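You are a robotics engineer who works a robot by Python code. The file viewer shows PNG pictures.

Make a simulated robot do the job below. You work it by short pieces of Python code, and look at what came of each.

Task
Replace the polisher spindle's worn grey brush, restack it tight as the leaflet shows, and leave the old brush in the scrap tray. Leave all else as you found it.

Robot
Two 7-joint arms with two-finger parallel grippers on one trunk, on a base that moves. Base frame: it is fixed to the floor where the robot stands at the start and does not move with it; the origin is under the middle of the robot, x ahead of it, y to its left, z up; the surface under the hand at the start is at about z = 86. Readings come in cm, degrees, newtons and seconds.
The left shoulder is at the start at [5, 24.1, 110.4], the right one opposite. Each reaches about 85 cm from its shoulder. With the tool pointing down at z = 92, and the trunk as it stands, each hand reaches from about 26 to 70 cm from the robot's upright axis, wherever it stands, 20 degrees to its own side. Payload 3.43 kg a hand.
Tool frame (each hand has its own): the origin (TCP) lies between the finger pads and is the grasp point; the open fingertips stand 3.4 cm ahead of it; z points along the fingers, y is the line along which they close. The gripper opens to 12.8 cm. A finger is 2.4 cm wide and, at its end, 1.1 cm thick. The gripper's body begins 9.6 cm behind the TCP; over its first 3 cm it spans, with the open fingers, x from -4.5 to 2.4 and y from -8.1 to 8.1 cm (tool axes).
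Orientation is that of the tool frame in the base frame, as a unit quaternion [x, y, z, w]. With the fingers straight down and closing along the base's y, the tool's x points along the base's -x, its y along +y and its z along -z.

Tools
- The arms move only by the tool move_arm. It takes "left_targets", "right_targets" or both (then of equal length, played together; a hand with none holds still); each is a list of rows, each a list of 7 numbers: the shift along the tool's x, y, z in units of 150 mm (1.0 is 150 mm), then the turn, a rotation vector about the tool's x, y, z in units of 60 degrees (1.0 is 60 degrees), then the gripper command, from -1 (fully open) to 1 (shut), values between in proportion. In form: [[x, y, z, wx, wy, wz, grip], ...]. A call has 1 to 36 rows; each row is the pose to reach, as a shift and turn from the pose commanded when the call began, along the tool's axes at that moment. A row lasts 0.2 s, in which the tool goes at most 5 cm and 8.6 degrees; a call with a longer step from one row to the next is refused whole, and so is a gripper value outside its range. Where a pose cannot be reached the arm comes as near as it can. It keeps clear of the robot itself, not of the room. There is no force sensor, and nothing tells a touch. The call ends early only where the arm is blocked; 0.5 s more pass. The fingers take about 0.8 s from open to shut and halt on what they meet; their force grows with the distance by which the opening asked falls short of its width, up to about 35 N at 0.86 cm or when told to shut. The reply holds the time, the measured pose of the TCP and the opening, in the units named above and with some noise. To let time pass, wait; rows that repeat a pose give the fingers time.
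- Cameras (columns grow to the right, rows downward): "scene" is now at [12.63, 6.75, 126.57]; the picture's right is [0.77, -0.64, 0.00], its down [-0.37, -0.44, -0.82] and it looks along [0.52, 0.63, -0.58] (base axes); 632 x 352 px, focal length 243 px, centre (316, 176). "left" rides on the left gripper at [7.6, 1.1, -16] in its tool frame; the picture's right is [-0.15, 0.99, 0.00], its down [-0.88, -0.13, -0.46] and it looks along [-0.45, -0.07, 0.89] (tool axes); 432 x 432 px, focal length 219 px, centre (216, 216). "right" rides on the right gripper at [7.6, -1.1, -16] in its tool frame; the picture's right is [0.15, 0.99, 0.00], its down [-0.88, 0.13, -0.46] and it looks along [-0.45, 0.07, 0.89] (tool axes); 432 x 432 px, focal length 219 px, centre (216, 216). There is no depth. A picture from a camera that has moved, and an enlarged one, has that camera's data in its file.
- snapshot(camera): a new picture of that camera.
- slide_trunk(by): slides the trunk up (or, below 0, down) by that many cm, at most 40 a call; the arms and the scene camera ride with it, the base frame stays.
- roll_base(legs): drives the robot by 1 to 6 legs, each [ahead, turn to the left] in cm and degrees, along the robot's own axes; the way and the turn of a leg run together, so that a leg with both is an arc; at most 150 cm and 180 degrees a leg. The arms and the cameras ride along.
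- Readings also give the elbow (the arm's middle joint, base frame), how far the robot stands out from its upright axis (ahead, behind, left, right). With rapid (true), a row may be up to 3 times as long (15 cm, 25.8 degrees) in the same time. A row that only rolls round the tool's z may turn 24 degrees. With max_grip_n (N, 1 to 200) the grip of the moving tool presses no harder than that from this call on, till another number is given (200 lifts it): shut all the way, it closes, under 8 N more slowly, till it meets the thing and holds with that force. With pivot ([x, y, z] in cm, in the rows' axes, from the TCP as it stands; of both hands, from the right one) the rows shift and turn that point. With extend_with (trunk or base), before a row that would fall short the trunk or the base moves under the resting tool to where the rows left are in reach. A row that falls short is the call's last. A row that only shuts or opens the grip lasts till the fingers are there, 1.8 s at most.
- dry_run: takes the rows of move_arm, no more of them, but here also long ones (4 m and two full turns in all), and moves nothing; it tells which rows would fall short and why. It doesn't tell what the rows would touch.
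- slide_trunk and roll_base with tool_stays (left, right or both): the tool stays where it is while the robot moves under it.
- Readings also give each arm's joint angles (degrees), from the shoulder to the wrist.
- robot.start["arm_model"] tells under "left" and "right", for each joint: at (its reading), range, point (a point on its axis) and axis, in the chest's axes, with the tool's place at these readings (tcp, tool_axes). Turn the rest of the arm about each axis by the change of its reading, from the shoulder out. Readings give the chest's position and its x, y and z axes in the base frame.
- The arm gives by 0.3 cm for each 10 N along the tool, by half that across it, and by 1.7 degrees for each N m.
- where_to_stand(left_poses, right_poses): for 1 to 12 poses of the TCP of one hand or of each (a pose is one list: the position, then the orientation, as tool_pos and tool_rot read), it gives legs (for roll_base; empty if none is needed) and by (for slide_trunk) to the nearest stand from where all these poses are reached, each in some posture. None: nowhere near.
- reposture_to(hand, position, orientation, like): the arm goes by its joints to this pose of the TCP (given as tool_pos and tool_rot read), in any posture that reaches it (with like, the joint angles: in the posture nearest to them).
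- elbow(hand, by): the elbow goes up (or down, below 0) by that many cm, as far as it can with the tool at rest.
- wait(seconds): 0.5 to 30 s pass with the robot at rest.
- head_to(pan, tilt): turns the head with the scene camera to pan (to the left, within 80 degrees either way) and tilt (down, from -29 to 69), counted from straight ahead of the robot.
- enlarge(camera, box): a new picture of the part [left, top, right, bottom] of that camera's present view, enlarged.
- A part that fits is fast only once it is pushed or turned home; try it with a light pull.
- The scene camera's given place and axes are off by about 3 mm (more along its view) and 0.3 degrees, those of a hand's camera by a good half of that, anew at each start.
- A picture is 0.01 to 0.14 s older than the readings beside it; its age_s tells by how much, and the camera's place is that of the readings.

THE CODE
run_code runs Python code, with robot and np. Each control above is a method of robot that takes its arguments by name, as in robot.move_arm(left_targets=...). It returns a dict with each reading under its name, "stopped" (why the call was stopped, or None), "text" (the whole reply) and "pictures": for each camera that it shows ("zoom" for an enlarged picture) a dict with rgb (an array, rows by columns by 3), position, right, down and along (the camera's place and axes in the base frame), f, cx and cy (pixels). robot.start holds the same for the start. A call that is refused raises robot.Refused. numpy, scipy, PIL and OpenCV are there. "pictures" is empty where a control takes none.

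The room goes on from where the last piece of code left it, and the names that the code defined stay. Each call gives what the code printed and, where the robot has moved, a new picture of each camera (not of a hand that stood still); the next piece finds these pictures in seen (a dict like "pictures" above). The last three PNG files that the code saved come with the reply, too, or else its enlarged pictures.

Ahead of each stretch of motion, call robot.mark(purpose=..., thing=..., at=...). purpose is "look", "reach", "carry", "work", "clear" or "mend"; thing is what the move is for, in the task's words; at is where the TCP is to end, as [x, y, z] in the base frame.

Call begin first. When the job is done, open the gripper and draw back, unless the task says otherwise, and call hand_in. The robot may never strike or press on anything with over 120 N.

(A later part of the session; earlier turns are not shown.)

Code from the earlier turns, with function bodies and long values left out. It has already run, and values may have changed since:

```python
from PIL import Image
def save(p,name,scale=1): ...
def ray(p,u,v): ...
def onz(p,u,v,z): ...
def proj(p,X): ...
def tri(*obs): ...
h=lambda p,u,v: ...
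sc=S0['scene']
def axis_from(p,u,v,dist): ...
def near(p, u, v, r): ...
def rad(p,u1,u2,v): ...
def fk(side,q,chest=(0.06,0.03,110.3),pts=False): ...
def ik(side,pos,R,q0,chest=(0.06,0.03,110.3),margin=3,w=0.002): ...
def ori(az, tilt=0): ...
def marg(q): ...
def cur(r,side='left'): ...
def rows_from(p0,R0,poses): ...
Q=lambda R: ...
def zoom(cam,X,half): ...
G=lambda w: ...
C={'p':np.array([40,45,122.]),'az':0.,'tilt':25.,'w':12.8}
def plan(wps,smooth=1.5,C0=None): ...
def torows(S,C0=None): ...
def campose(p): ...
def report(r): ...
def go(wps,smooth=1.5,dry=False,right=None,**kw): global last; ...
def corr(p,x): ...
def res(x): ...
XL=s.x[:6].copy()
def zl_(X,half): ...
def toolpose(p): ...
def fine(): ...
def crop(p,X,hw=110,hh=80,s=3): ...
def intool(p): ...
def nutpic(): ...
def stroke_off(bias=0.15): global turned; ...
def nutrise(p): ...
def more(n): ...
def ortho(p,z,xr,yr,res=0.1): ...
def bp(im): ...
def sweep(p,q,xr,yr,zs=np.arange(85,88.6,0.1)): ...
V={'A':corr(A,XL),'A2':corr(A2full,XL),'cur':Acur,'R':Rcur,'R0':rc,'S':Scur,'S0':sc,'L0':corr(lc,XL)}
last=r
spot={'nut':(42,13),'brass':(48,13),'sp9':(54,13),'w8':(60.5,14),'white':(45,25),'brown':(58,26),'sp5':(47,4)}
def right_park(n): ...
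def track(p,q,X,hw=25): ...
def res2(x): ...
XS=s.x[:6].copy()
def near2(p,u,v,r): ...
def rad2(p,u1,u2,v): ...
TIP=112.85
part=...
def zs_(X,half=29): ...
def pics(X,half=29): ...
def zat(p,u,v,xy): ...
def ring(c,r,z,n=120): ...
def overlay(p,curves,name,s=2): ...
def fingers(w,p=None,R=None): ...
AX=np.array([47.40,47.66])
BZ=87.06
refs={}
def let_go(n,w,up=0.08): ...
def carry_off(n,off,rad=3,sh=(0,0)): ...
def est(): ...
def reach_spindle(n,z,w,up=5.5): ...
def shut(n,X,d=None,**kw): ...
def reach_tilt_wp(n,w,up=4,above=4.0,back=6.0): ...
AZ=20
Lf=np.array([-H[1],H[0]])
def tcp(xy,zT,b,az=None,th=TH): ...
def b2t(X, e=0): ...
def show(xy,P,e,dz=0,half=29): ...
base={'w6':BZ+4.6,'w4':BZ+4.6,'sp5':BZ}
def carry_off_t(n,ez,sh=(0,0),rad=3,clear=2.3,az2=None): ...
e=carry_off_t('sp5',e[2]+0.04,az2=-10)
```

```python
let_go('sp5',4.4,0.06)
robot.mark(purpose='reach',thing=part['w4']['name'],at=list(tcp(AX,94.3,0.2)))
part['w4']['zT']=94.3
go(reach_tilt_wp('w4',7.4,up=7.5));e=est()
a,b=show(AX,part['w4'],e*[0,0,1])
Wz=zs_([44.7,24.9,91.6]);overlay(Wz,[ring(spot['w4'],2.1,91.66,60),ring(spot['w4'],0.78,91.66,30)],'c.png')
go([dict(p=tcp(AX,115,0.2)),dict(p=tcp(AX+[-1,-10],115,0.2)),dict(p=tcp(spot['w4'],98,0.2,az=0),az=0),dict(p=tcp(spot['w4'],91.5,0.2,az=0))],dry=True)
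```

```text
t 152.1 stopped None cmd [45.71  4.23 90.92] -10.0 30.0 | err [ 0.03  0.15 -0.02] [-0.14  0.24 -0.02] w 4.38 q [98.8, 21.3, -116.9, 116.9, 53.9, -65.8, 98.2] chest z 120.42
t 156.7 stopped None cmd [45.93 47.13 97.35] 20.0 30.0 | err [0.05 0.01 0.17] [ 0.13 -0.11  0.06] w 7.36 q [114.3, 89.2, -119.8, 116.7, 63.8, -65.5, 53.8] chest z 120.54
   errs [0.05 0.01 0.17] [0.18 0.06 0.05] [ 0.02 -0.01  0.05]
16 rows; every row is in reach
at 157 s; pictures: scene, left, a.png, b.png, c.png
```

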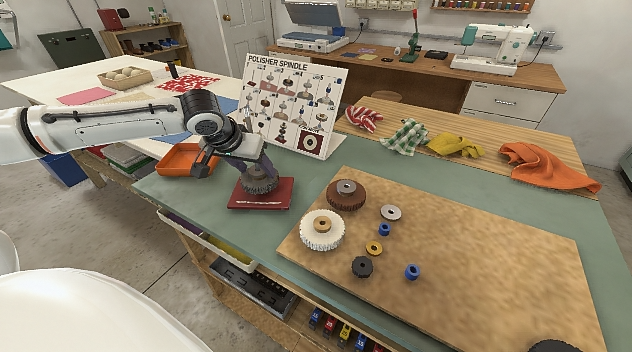

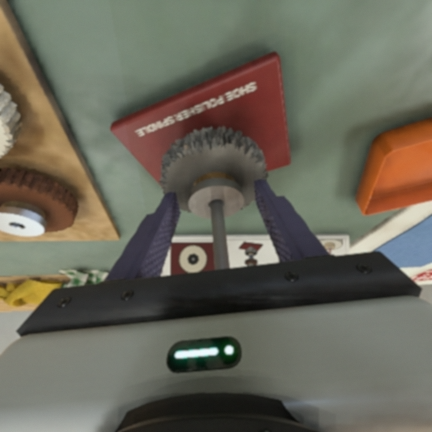

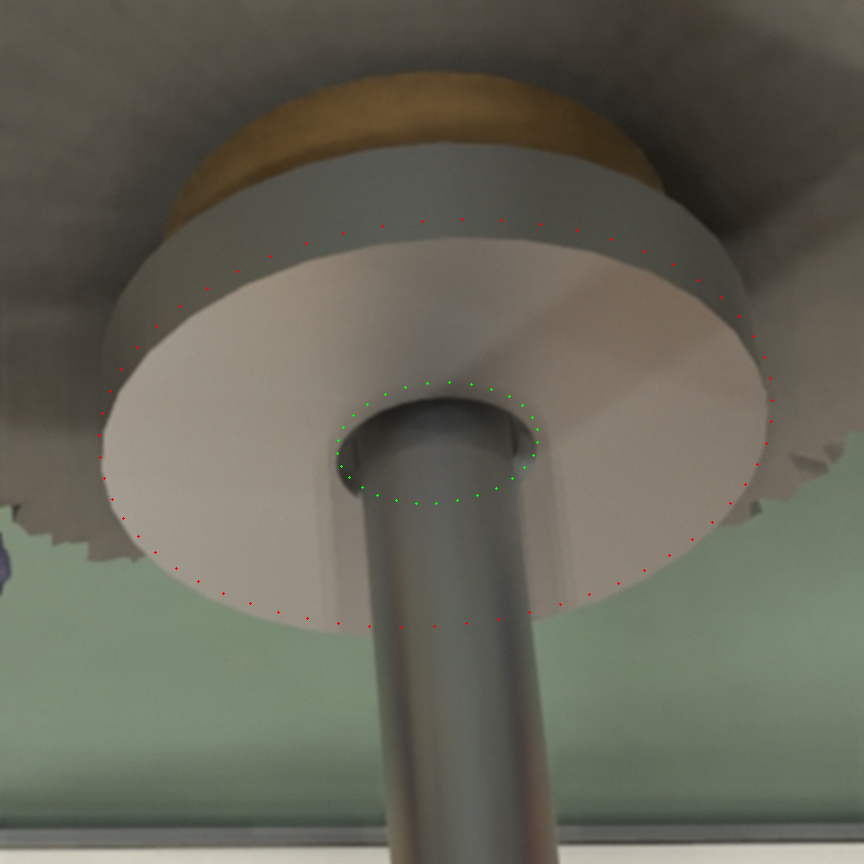

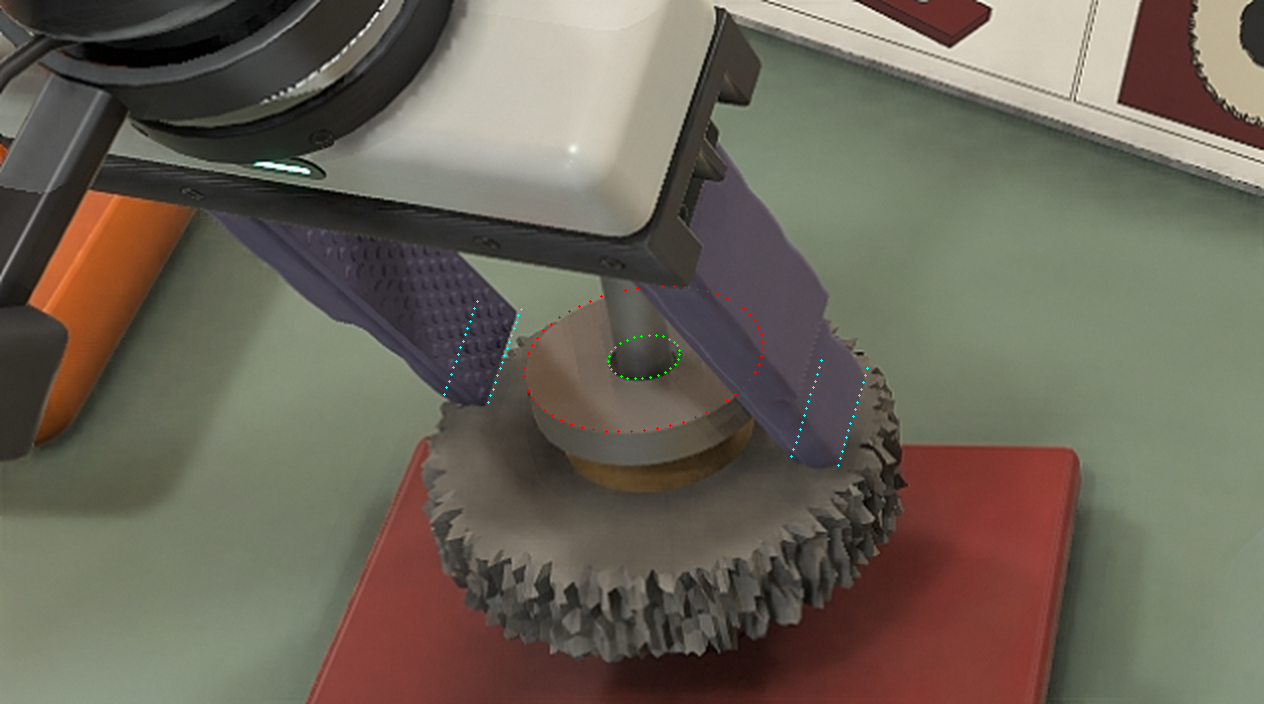

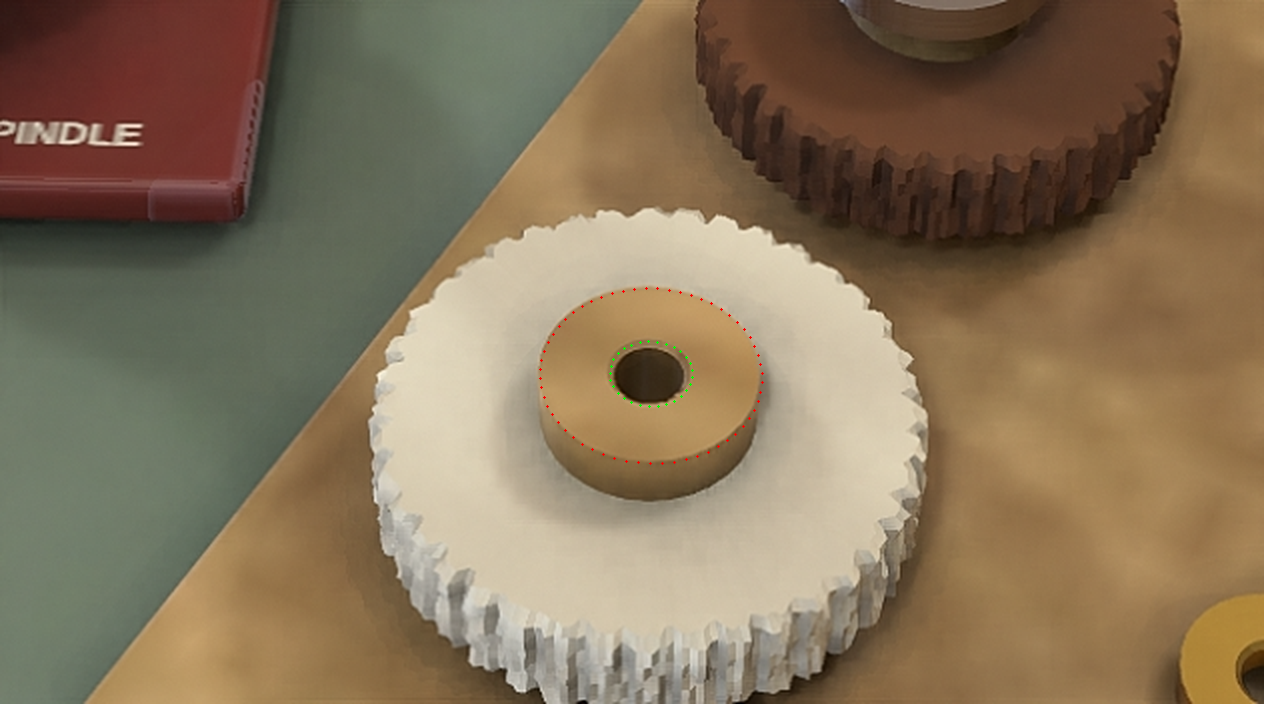

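```python
e=shut('w4',[*AX,95],max_grip_n=25)
assert 4.8<last['left_grip_width']<5.3
e=carry_off_t('w4',0.0,az2=10)
Tz=zs_([46,79,88],38);save(Tz,'c.png',2)
```

```text
t 158.9 stopped None cmd [45.93 47.13 97.35] 20.0 30.0 | err [0.05 0.02 0.15] [ 0.05 -0.12 -0.08] w 5.02 q [114.2, 89.2, -119.8, 116.7, 63.7, -65.5, 53.8] chest z 120.54
   errs [0.05 0.02 0.15] [0.17 0.07 0.03] [-0.    0.02 -0.  ]
t 164.7 stopped None cmd [43.16 24.6  94.6 ] 10.0 30.0 | err [0.01 0.   0.18] [-0.12 -0.15 -0.18] w 5.01 q [105.6, 58.6, -119.9, 134.9, 52.4, -72.6, 94.7] chest z 120.48
   errs [0.01 0.   0.18] [ 0.02 -0.03  0.17] [0.04 0.03 0.11]
at 165 s; pictures: scene, left, b.png, a.png, c.png
```

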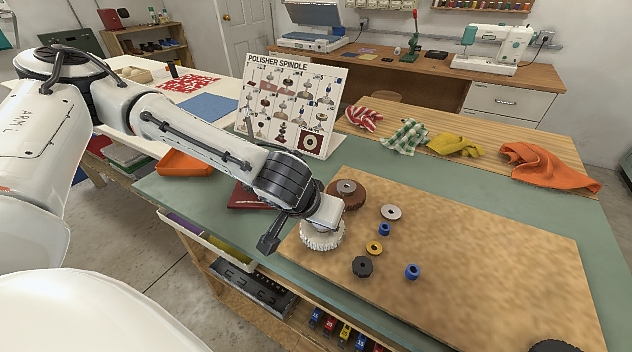

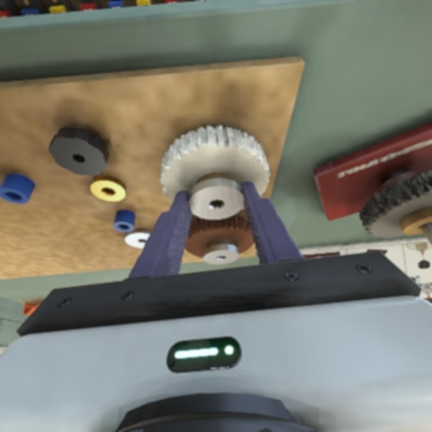

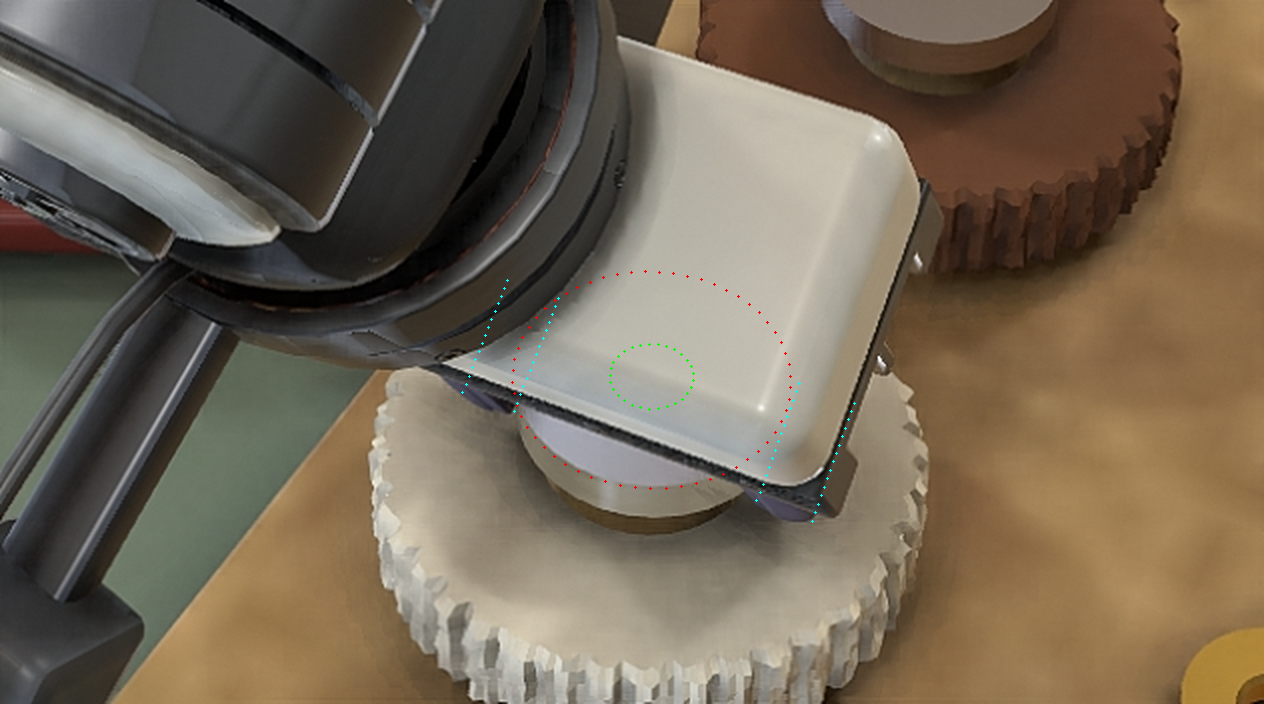

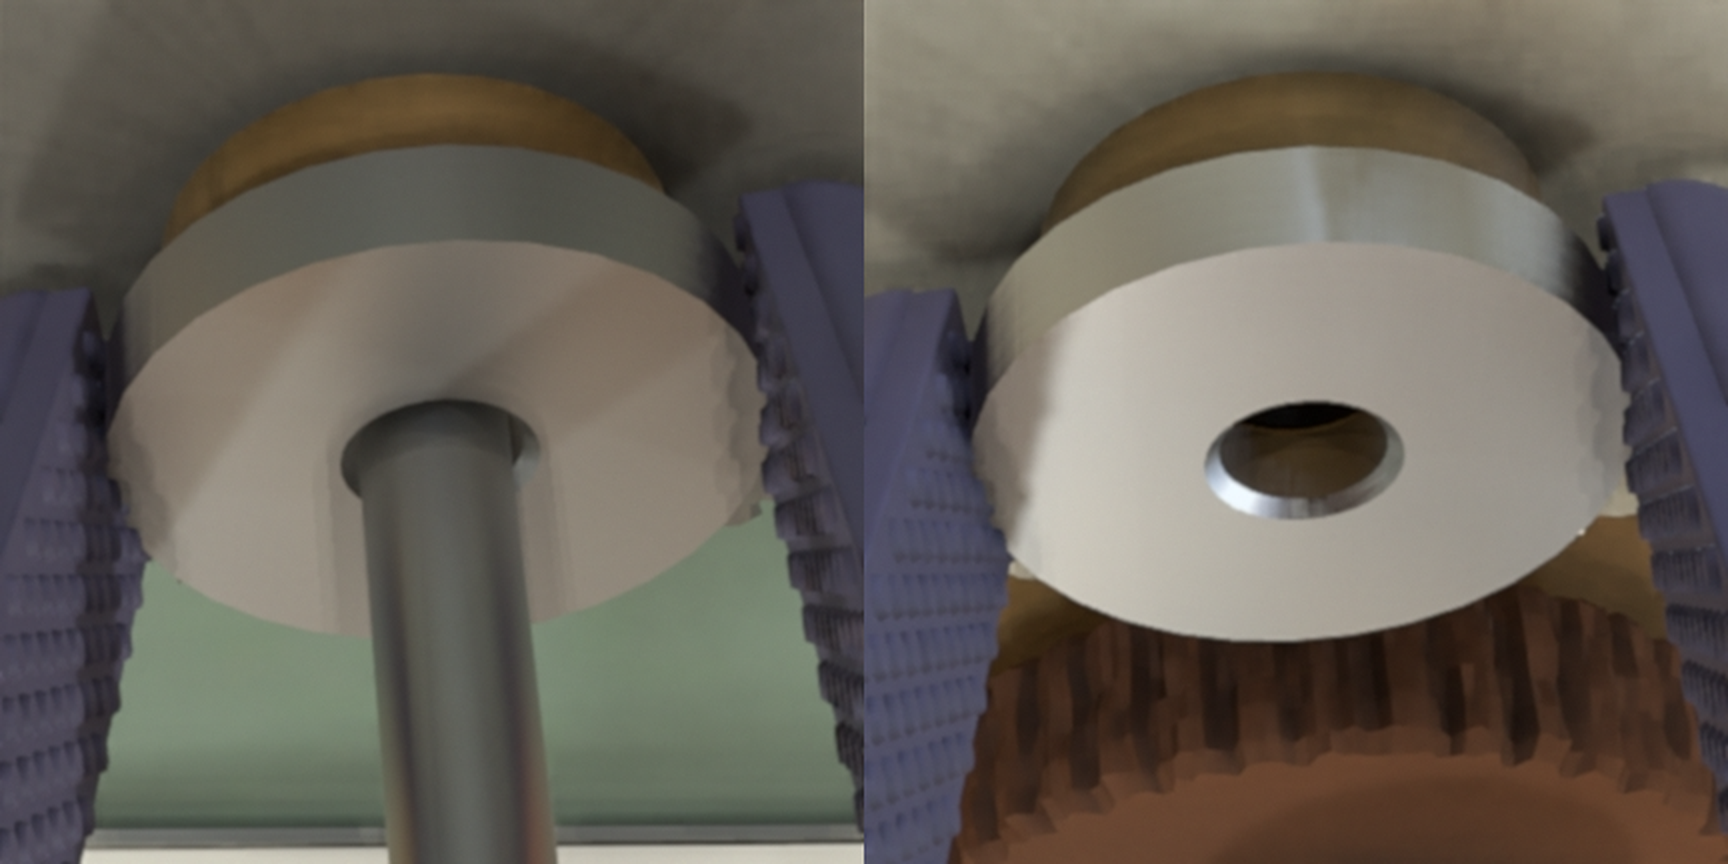

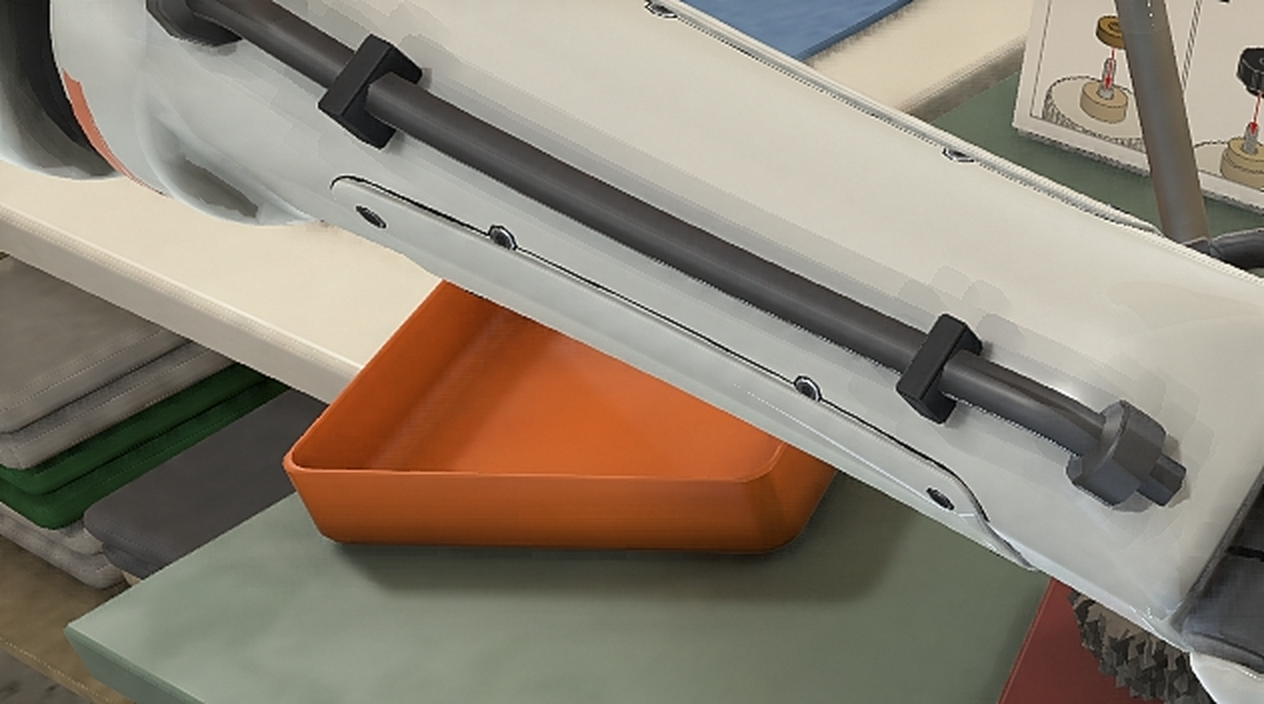

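```python
a2=V['A2'];s0=corr(sc,XS)
print(tri((a2,4,130),h(Tz,284,460),h(s0,446,288)))
print(tri((a2,57,195),h(s0,446,288)))
print(tri((a2,57,195),h(Tz,284,460)))
print(tri((a2,122,158),h(Tz,765,481)))
print(tri((a2,4,130),h(s0,492,254)))
print(tri((a2,66,88),h(s0,574,263)))
im=Image.fromarray(np.hstack([ortho(a2,89.5,(28,66),(60,96),0.08),ortho(s0,89.5,(28,66),(60,96),0.08),ortho(Tz,89.5,(28,66),(60,96),0.08)]));im.save('a.png')
print('table edge',tri(h(Tz,66,631),(a2,60,214)))
```

```text
(array([ 41.83, 102.84,  76.12]), [2.64, 1.39, 1.9])
(array([34.36, 80.86, 89.53]), [0.34, 0.34])
(array([34.38, 80.75, 89.83]), [0.21, 0.21])
(array([43.53, 66.78, 89.12]), [0.31, 0.31])
(array([46.6 , 88.8 , 89.07]), [0.04, 0.04])
(array([55.38, 75.02, 89.62]), [0.25, 0.25])
table edge (array([27.14, 84.23, 85.61]), [0.12, 0.12])
at 165 s; pictures: a.png
```

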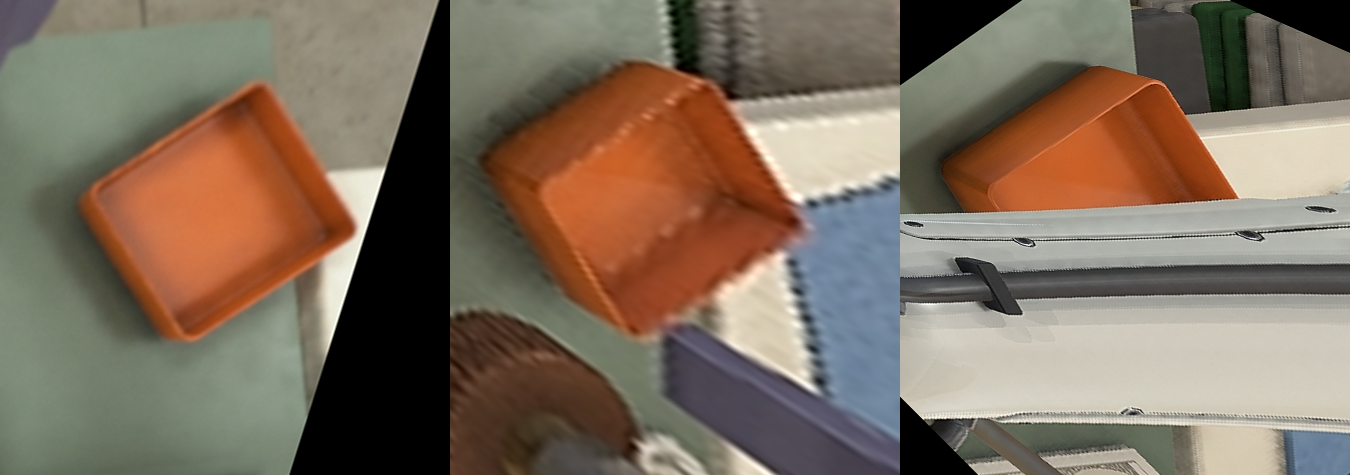

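```python
let_go('w4',7.0,0.1)
robot.mark(purpose='reach',thing=part['old']['name'],at=list(tcp(AX,90.95,0.5)))
go(reach_tilt_wp('old',12.8,up=3.5,above=4.5));e=est()
a,b=show(AX,part['old'],e*[0,0,1])
WB=[146,126,286,266]
def wide(): return intool(robot.enlarge(camera='left',box=WB)['pictures']['zoom'])
save(wide(),'c.png',2)
TR=np.array([44.9,77.9])
go([dict(p=tcp(AX,116.5,0.5)),dict(p=tcp(AX+[-1,13],116.5,0.5)),dict(p=tcp(TR,96,0.5,az=33.5),az=33.5),dict(p=tcp(TR,87.2,0.5,az=33.5))],dry=True)
```

```text
t 165.7 stopped None cmd [43.16 24.6  94.7 ] 10.0 30.0 | err [-0.05  0.05  0.1 ] [-0.12 -0.15 -0.18] w 6.97 q [105.6, 58.7, -119.8, 135.1, 52.3, -72.7, 94.8] chest z 120.48
t 168.8 stopped None cmd [46.22 47.23 94.  ] 20.0 30.0 | err [0.   0.06 0.07] [ 0.04 -0.24  0.02] w 12.79 q [106.9, 87.6, -119.2, 114.9, 60.1, -59.9, 56.8] chest z 120.57
   errs [0.   0.06 0.07] [0.14 0.08 0.01] [ 0.01  0.01 -0.03]
20 rows; every row is in reach
at 169 s; pictures: scene, left, a.png, b.png, c.png
```

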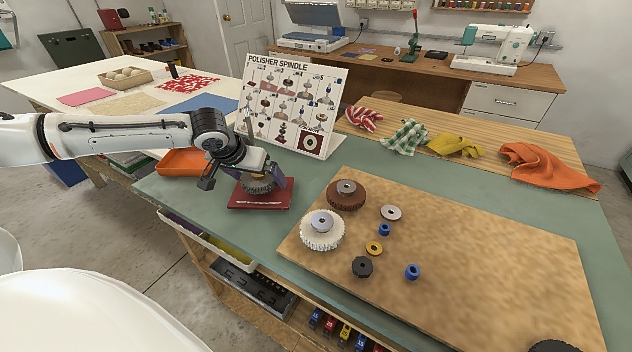

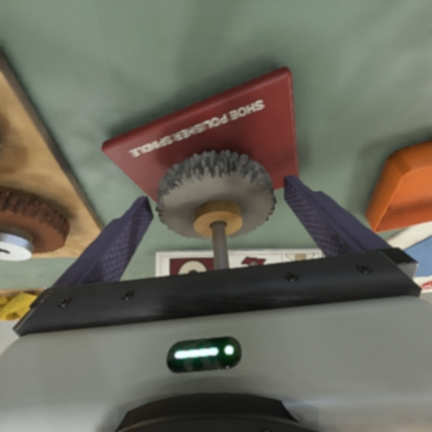

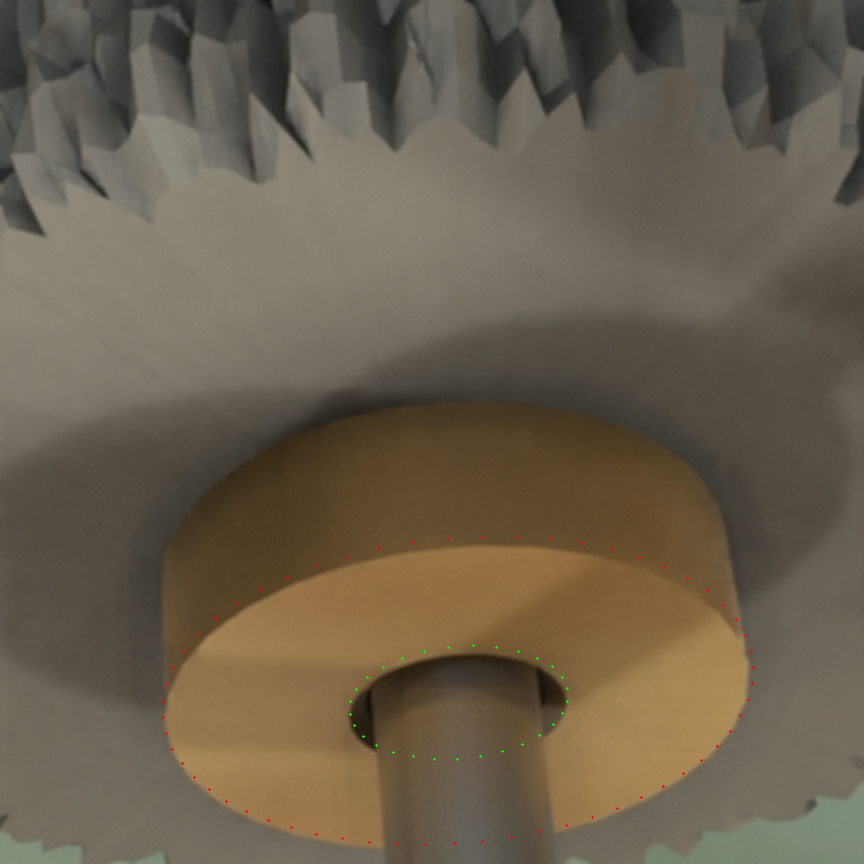

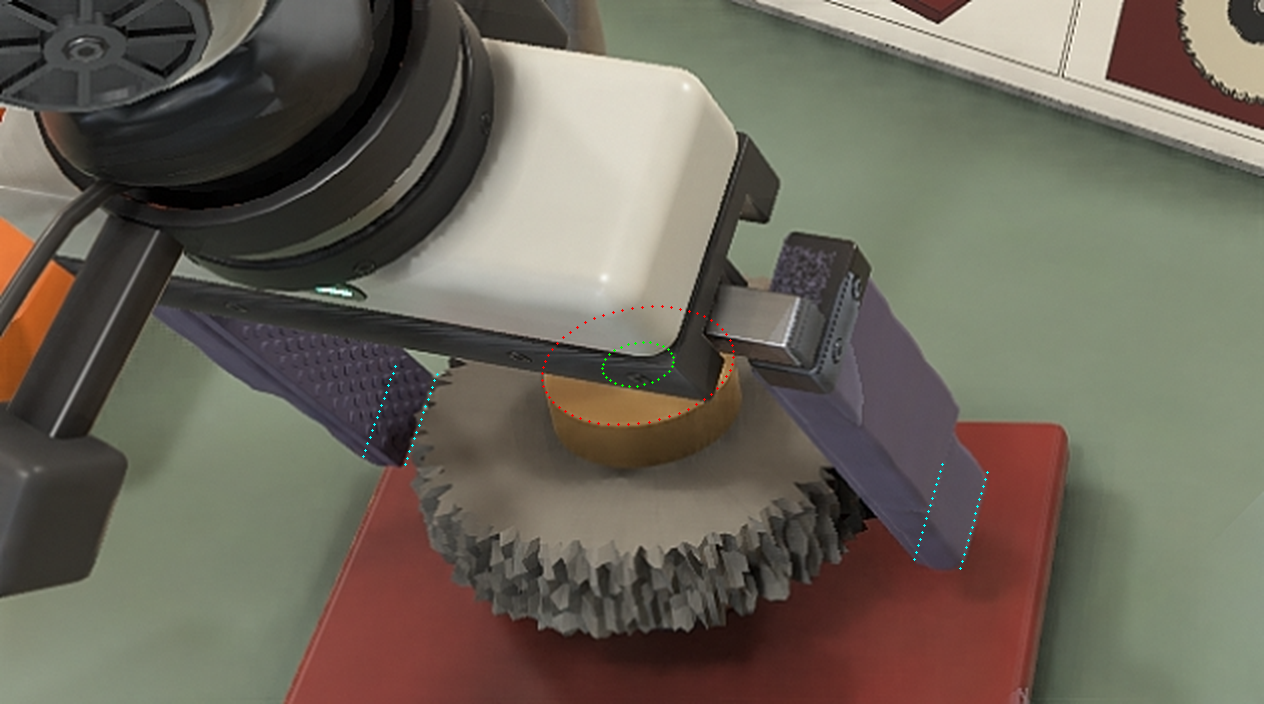

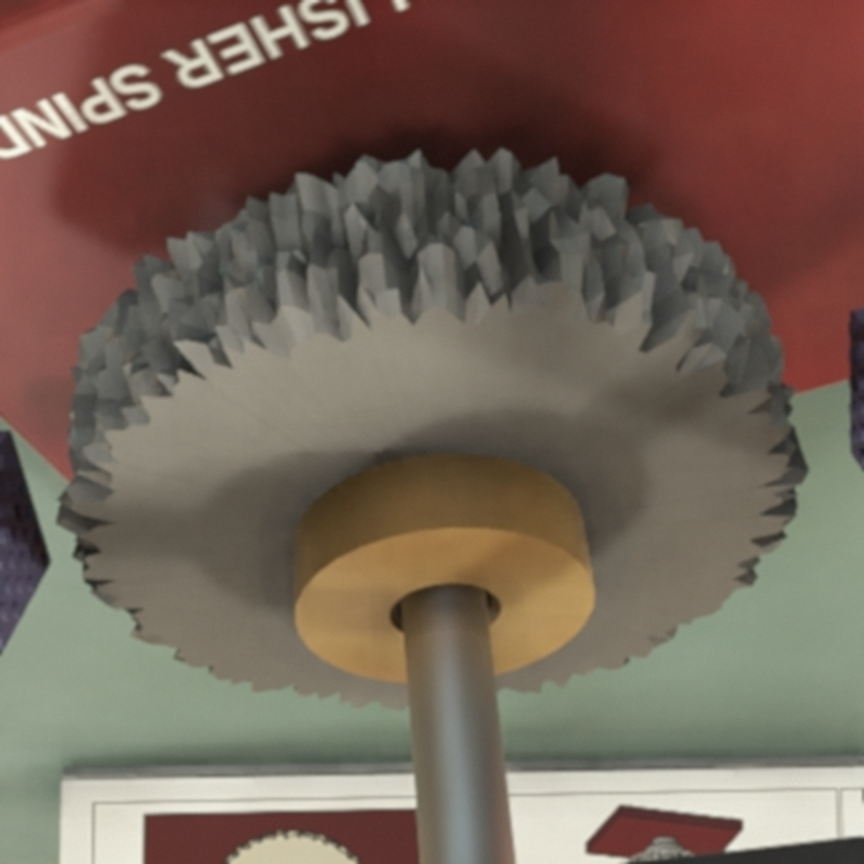

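```python
e=shut('old',[*AX,93],max_grip_n=30);refs['oldW']=wide()
assert 9.7<last['left_grip_width']<10.9
rel=1.18
robot.mark(purpose='carry',thing='worn grey brush',at=list(tcp(TR,87.3,0.5,33.5)))
go([dict(p=tcp(AX,91.8,0.5),v=0.8),dict(p=tcp(AX,TIP+rel,0.5),v=1.6),dict(p=tcp(AX,TIP+rel+2.0,0.5),v=1.1),dict(p=tcp(AX+[-1,14],TIP+rel+2.0,0.5)),dict(p=tcp(TR,97,0.5,33.5),az=33.5),dict(p=tcp(TR,92,0.5,33.5),v=2.5)]);e=est()
Tz=zs_([*TR,90],38);save(Tz,'b.png',2)
Lt=corr(robot.snapshot(camera='left')['pictures']['left'],XL)
rim=np.array([(34.4,80.8),(43.4,67.0),(55.4,75.0),(46.5,88.7),(34.4,80.8)])
rimp=np.vstack([np.linspace([*rim[i],89.4],[*rim[i+1],89.4],25) for i in range(4)])
overlay(Lt,[rimp],'a.png');Pz=zs_([*AX,90]);overlay(Pz,[ring(AX,2.6,89.75,60)],'c.png')
```

```text
t 170.2 stopped None cmd [46.22 47.23 94.  ] 20.0 30.0 | err [0.   0.05 0.06] [-0.03 -0.14 -0.22] w 10.09 q [106.9, 87.6, -119.2, 114.9, 60.1, -59.9, 56.8] chest z 120.57
   errs [0.   0.05 0.06] [0.14 0.07 0.01] [ 0.01  0.01 -0.03]
t 176.7 stopped None cmd [43.85 77.2  95.05] 33.5 30.0 | err [-0.2   0.01 -0.03] [ 0.37 -0.28  0.03] w 10.08 q [98.5, 87.0, -110.4, 59.7, 92.6, -49.9, 7.1] chest z 120.55
   errs [-0.2   0.01 -0.03] [-0.15  0.07  0.08] [-0.21  0.01 -0.06]
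at 177 s; pictures: scene, left, b.png, a.png, c.png
```

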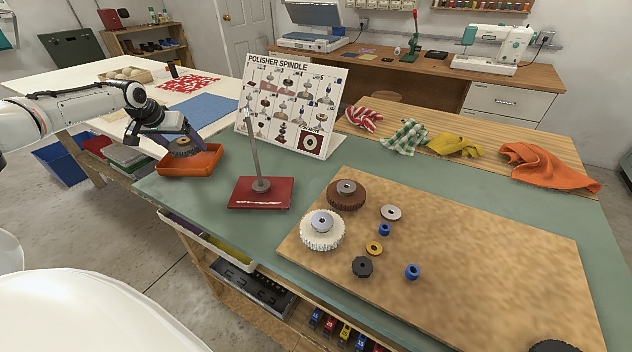

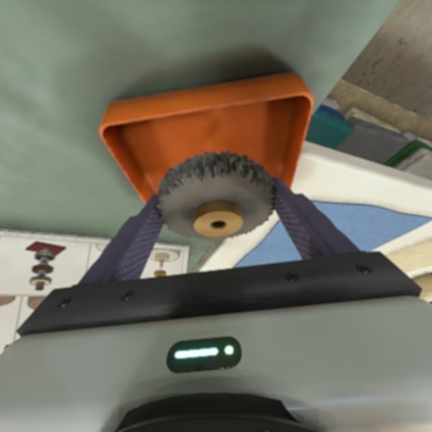

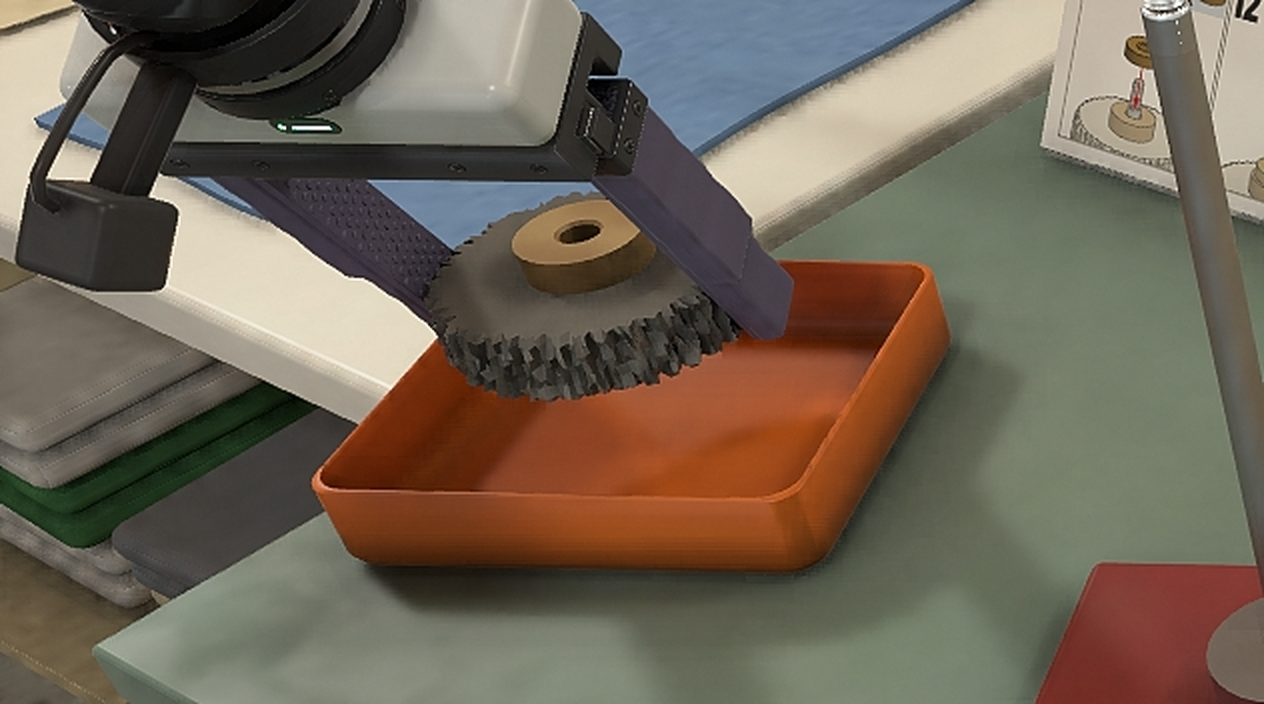

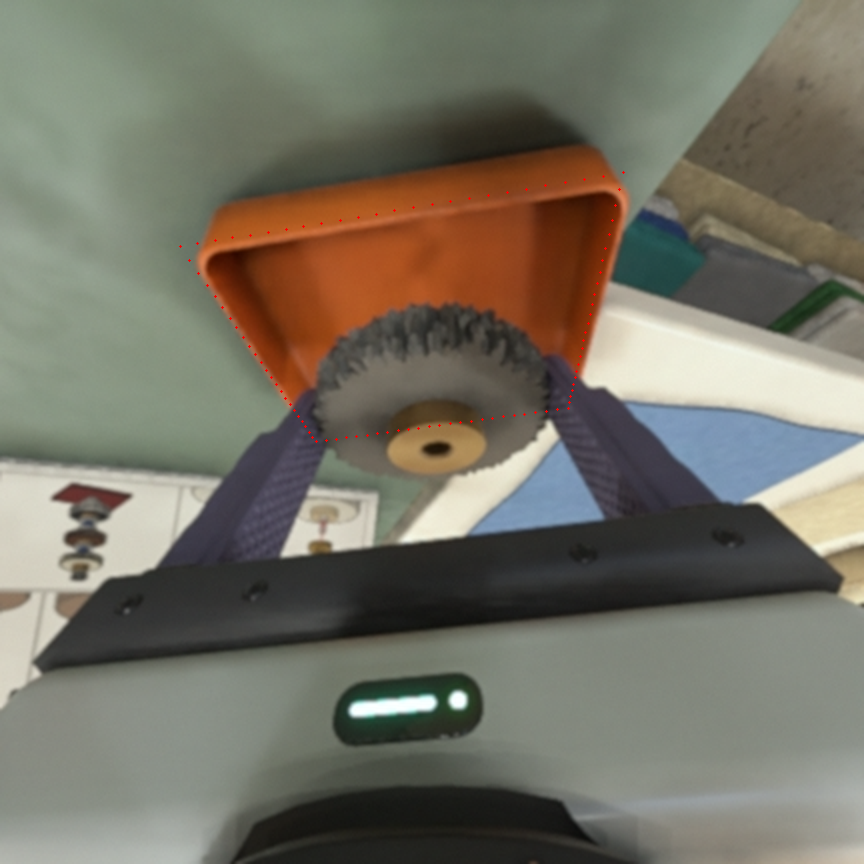

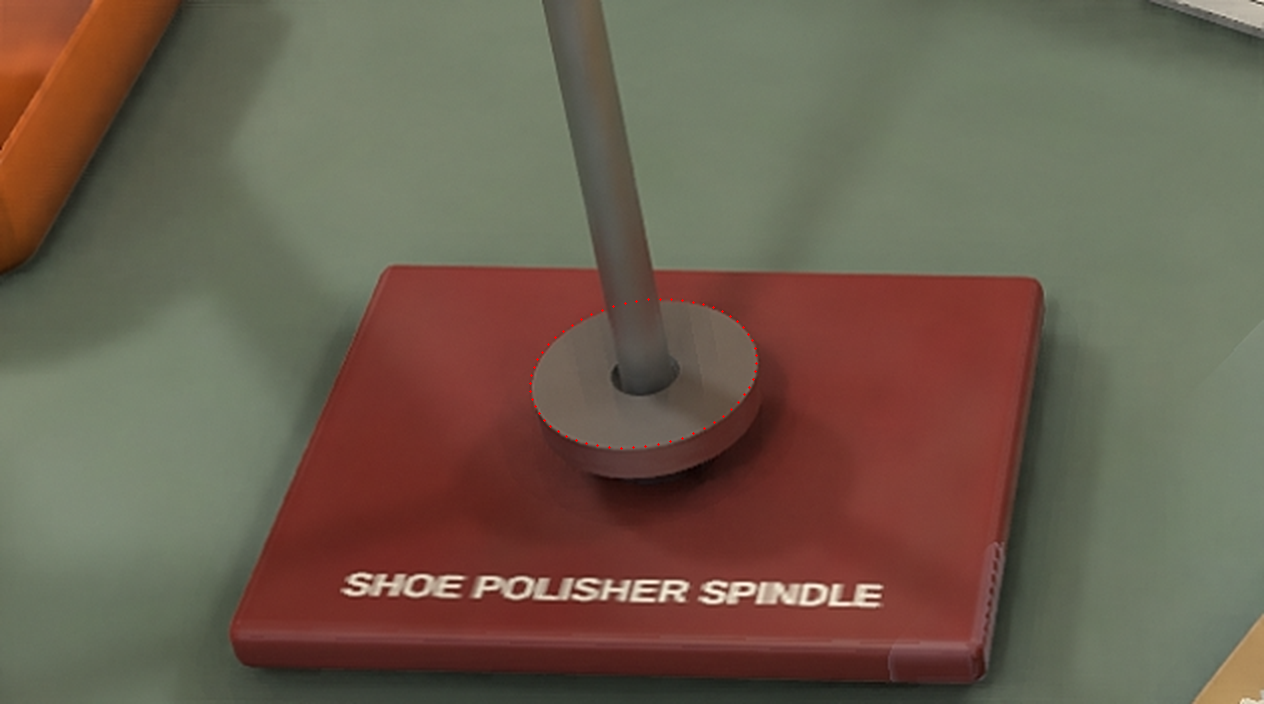

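```python
TR=np.array([45.0,78.15])
go([dict(p=tcp(TR,88.3,0.5,33.5),v=1.8),dict(p=tcp(TR,87.15,0.5,33.5),v=0.5)]);e=est()
Tz=zs_([*TR,88],30);save(Tz,'b.png',2)
Image.fromarray(np.hstack([refs['oldW']['rgb'],wide()['rgb']])).save('a.png')
```

```text
t 178.3 stopped None cmd [43.95 77.45 90.2 ] 33.5 30.0 | err [0.15 0.11 0.28] [ 0.2  -0.07 -0.01] w 10.08 q [90.2, 83.0, -113.0, 54.1, 102.0, -41.8, 3.3] chest z 120.55
   errs [0.15 0.11 0.28] [0.07 0.27 0.28] [-0.03  0.21  0.19]
at 178 s; pictures: scene, left, b.png, a.png
```

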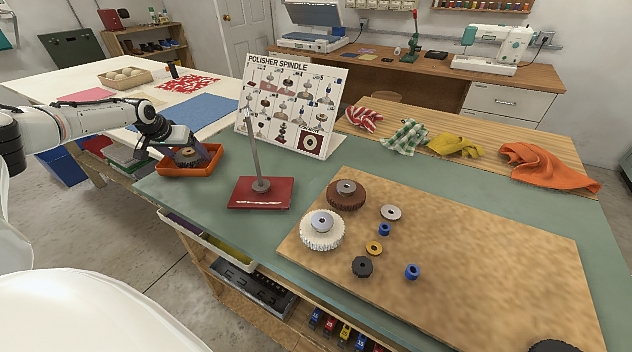

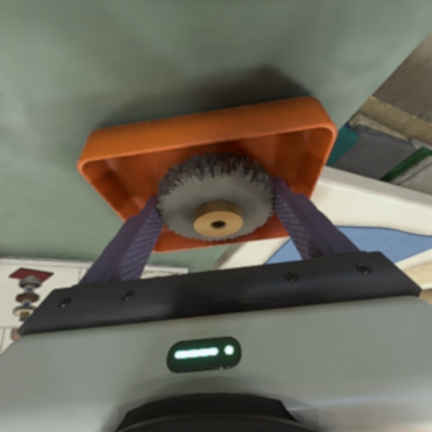

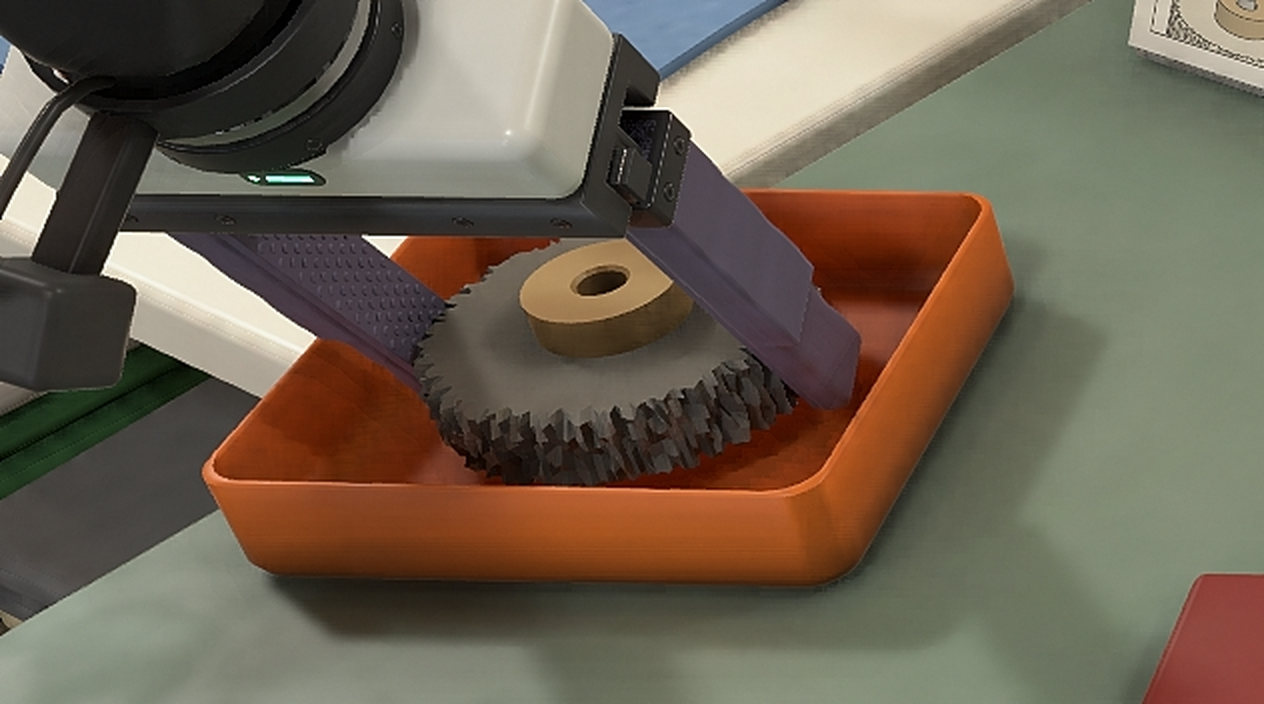

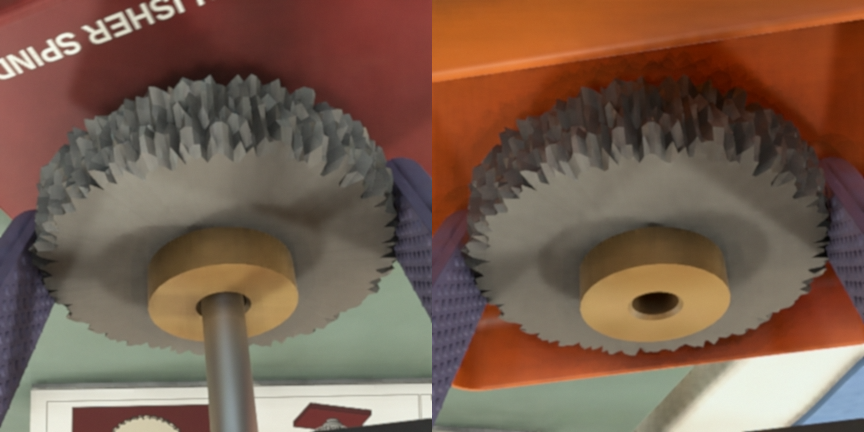

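```python
NBc=np.array([42.35,-20.82]);AN=-40
part['new']=dict(bot=89.75,top=94.35,d=10.7,zT=90.95,b=0.5,name='new brush')
wp=[dict(p=tcp(TR,95,0.5,33.5),v=2.5),dict(p=tcp((39.5,58),103,0.5,12),az=12,w=12.8),dict(p=tcp((39.5,40),104,0.5,0),az=0),dict(p=tcp((44,22),104,0.5,-15),az=-15),dict(p=tcp(NBc+[0,2],97,0.5,AN),az=AN),dict(p=tcp(NBc,93.5,0.5,AN),v=3),dict(p=tcp(NBc,90,0.5,AN),v=2),dict(p=tcp(NBc,88.26,0.5,AN),v=0.8)]
go(wp,dry=True)
S=plan(wp);q=np.array(last['left_joint angles'])
for i,s_ in enumerate(S):
    q,e=ik('left',s_[:3],ori(s_[3],s_[4]),q,(0,0,120.4))
    if i%3==0:print(s_,q.round(0),round(e,2),fk('left',q,(0,0,120.4),True)[2][3])
```

```text
34 rows; every row is in reach
[43.95 77.45 91.03 33.5  30.    0.  ] [  92.   84. -112.   55.  100.  -43.    5.] 0.0 [ 10.19  54.73 119.77]
[43.71 76.62 97.95 32.59 30.    0.54] [ 101.   88. -106.   62.   89.  -56.    7.] 0.0 [  7.92  55.04 120.41]
[ 40.7   66.16 102.63  21.19  30.     7.33] [106. 102. -97.  92.  81. -69.  12.] 0.0 [  0.76  54.85 118.95]
[ 38.26  54.75 106.21   9.98  30.    12.8 ] [108. 108. -91. 114.  83. -78.  17.] 0.0 [ -2.13  54.26 118.05]
[ 38.26  42.36 106.91   1.59  30.    12.8 ] [108. 102. -90. 131.  83. -80.  31.] 0.0 [  0.6   54.83 118.91]
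[ 40.74  30.27 107.05  -8.26  30.    12.8 ] [108.  84. -91. 137.  82. -79.  46.] 0.0 [ 10.17  54.7  121.99]
[ 42.64  18.19 106.33 -17.57  30.    12.8 ] [105.  60. -92. 135.  78. -77.  59.] 0.0 [ 21.48  50.07 124.85]
[ 42.22   5.97 104.21 -25.14  30.    12.8 ] [102.  37. -93. 129.  72. -76.  71.] 0.0 [ 30.5   41.01 125.77]
[ 41.79  -6.25 102.09 -32.71  30.    12.8 ] [ 99.  14. -94. 115.  69. -74.  73.] 0.0 [ 35.15  29.9  125.06]
[ 41.41 -17.79  99.49 -39.63  30.    12.8 ] [ 95.  -5. -95.  96.  67. -70.  67.] 0.0 [ 35.58  19.45 123.12]
[ 41.38 -20.01  93.33 -40.    30.    12.8 ] [  89.  -10. -101.   90.   61.  -65.   68.] 0.0 [ 35.2   16.92 119.65]
[ 41.38 -20.01  91.31 -40.    30.    12.8 ] [  87.  -10. -103.   89.   59.  -64.   69.] 0.0 [ 35.11  16.73 118.54]
at 178 s; pictures: scene
```

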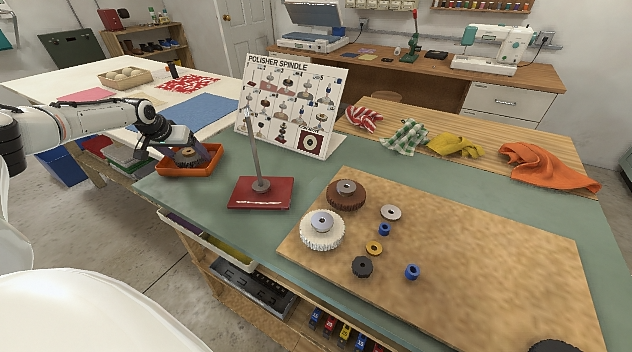

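```python
let_go('old',11.8,0.2)
wp[0]=dict(p=tcp(TR,95,0.5,33.5),v=2.5)
robot.mark(purpose='reach',thing='new brush',at=list(tcp(NBc,88.26,0.5,AN)))
go(wp);e=est()
a=intool(nutpic());rr=[ring(NBc,2.1,BZ+4.6,60),ring(NBc,0.78,BZ+4.6,30)]
overlay(a,[b2t(x,e) for x in rr],'a.png')
Image.fromarray(np.hstack([refs['oldW']['rgb'],wide()['rgb']])).save('c.png')
Tz=zs_([*TR,88],30);save(Tz,'b.png',2)
```

```text
t 179.5 stopped None cmd [43.95 77.45 90.4 ] 33.5 30.0 | err [-0.03 -0.11 -0.05] [ 0.2  -0.07 -0.01] w 11.77 q [90.4, 83.4, -112.9, 55.1, 101.1, -41.6, 4.2] chest z 120.55
t 186.7 stopped None cmd [ 41.38 -20.01  91.31] -40.0 30.0 | err [ 0.12 -0.02 -0.08] [-0.04 -0.34 -0.05] w 12.78 q [88.3, -10.5, -104.8, 88.5, 59.3, -62.4, 70.1] chest z 120.62
   errs [ 0.12 -0.02 -0.08] [0.18 0.01 0.03] [ 0.09  0.01 -0.05]
at 187 s; pictures: scene, left, a.png, c.png, b.png
```

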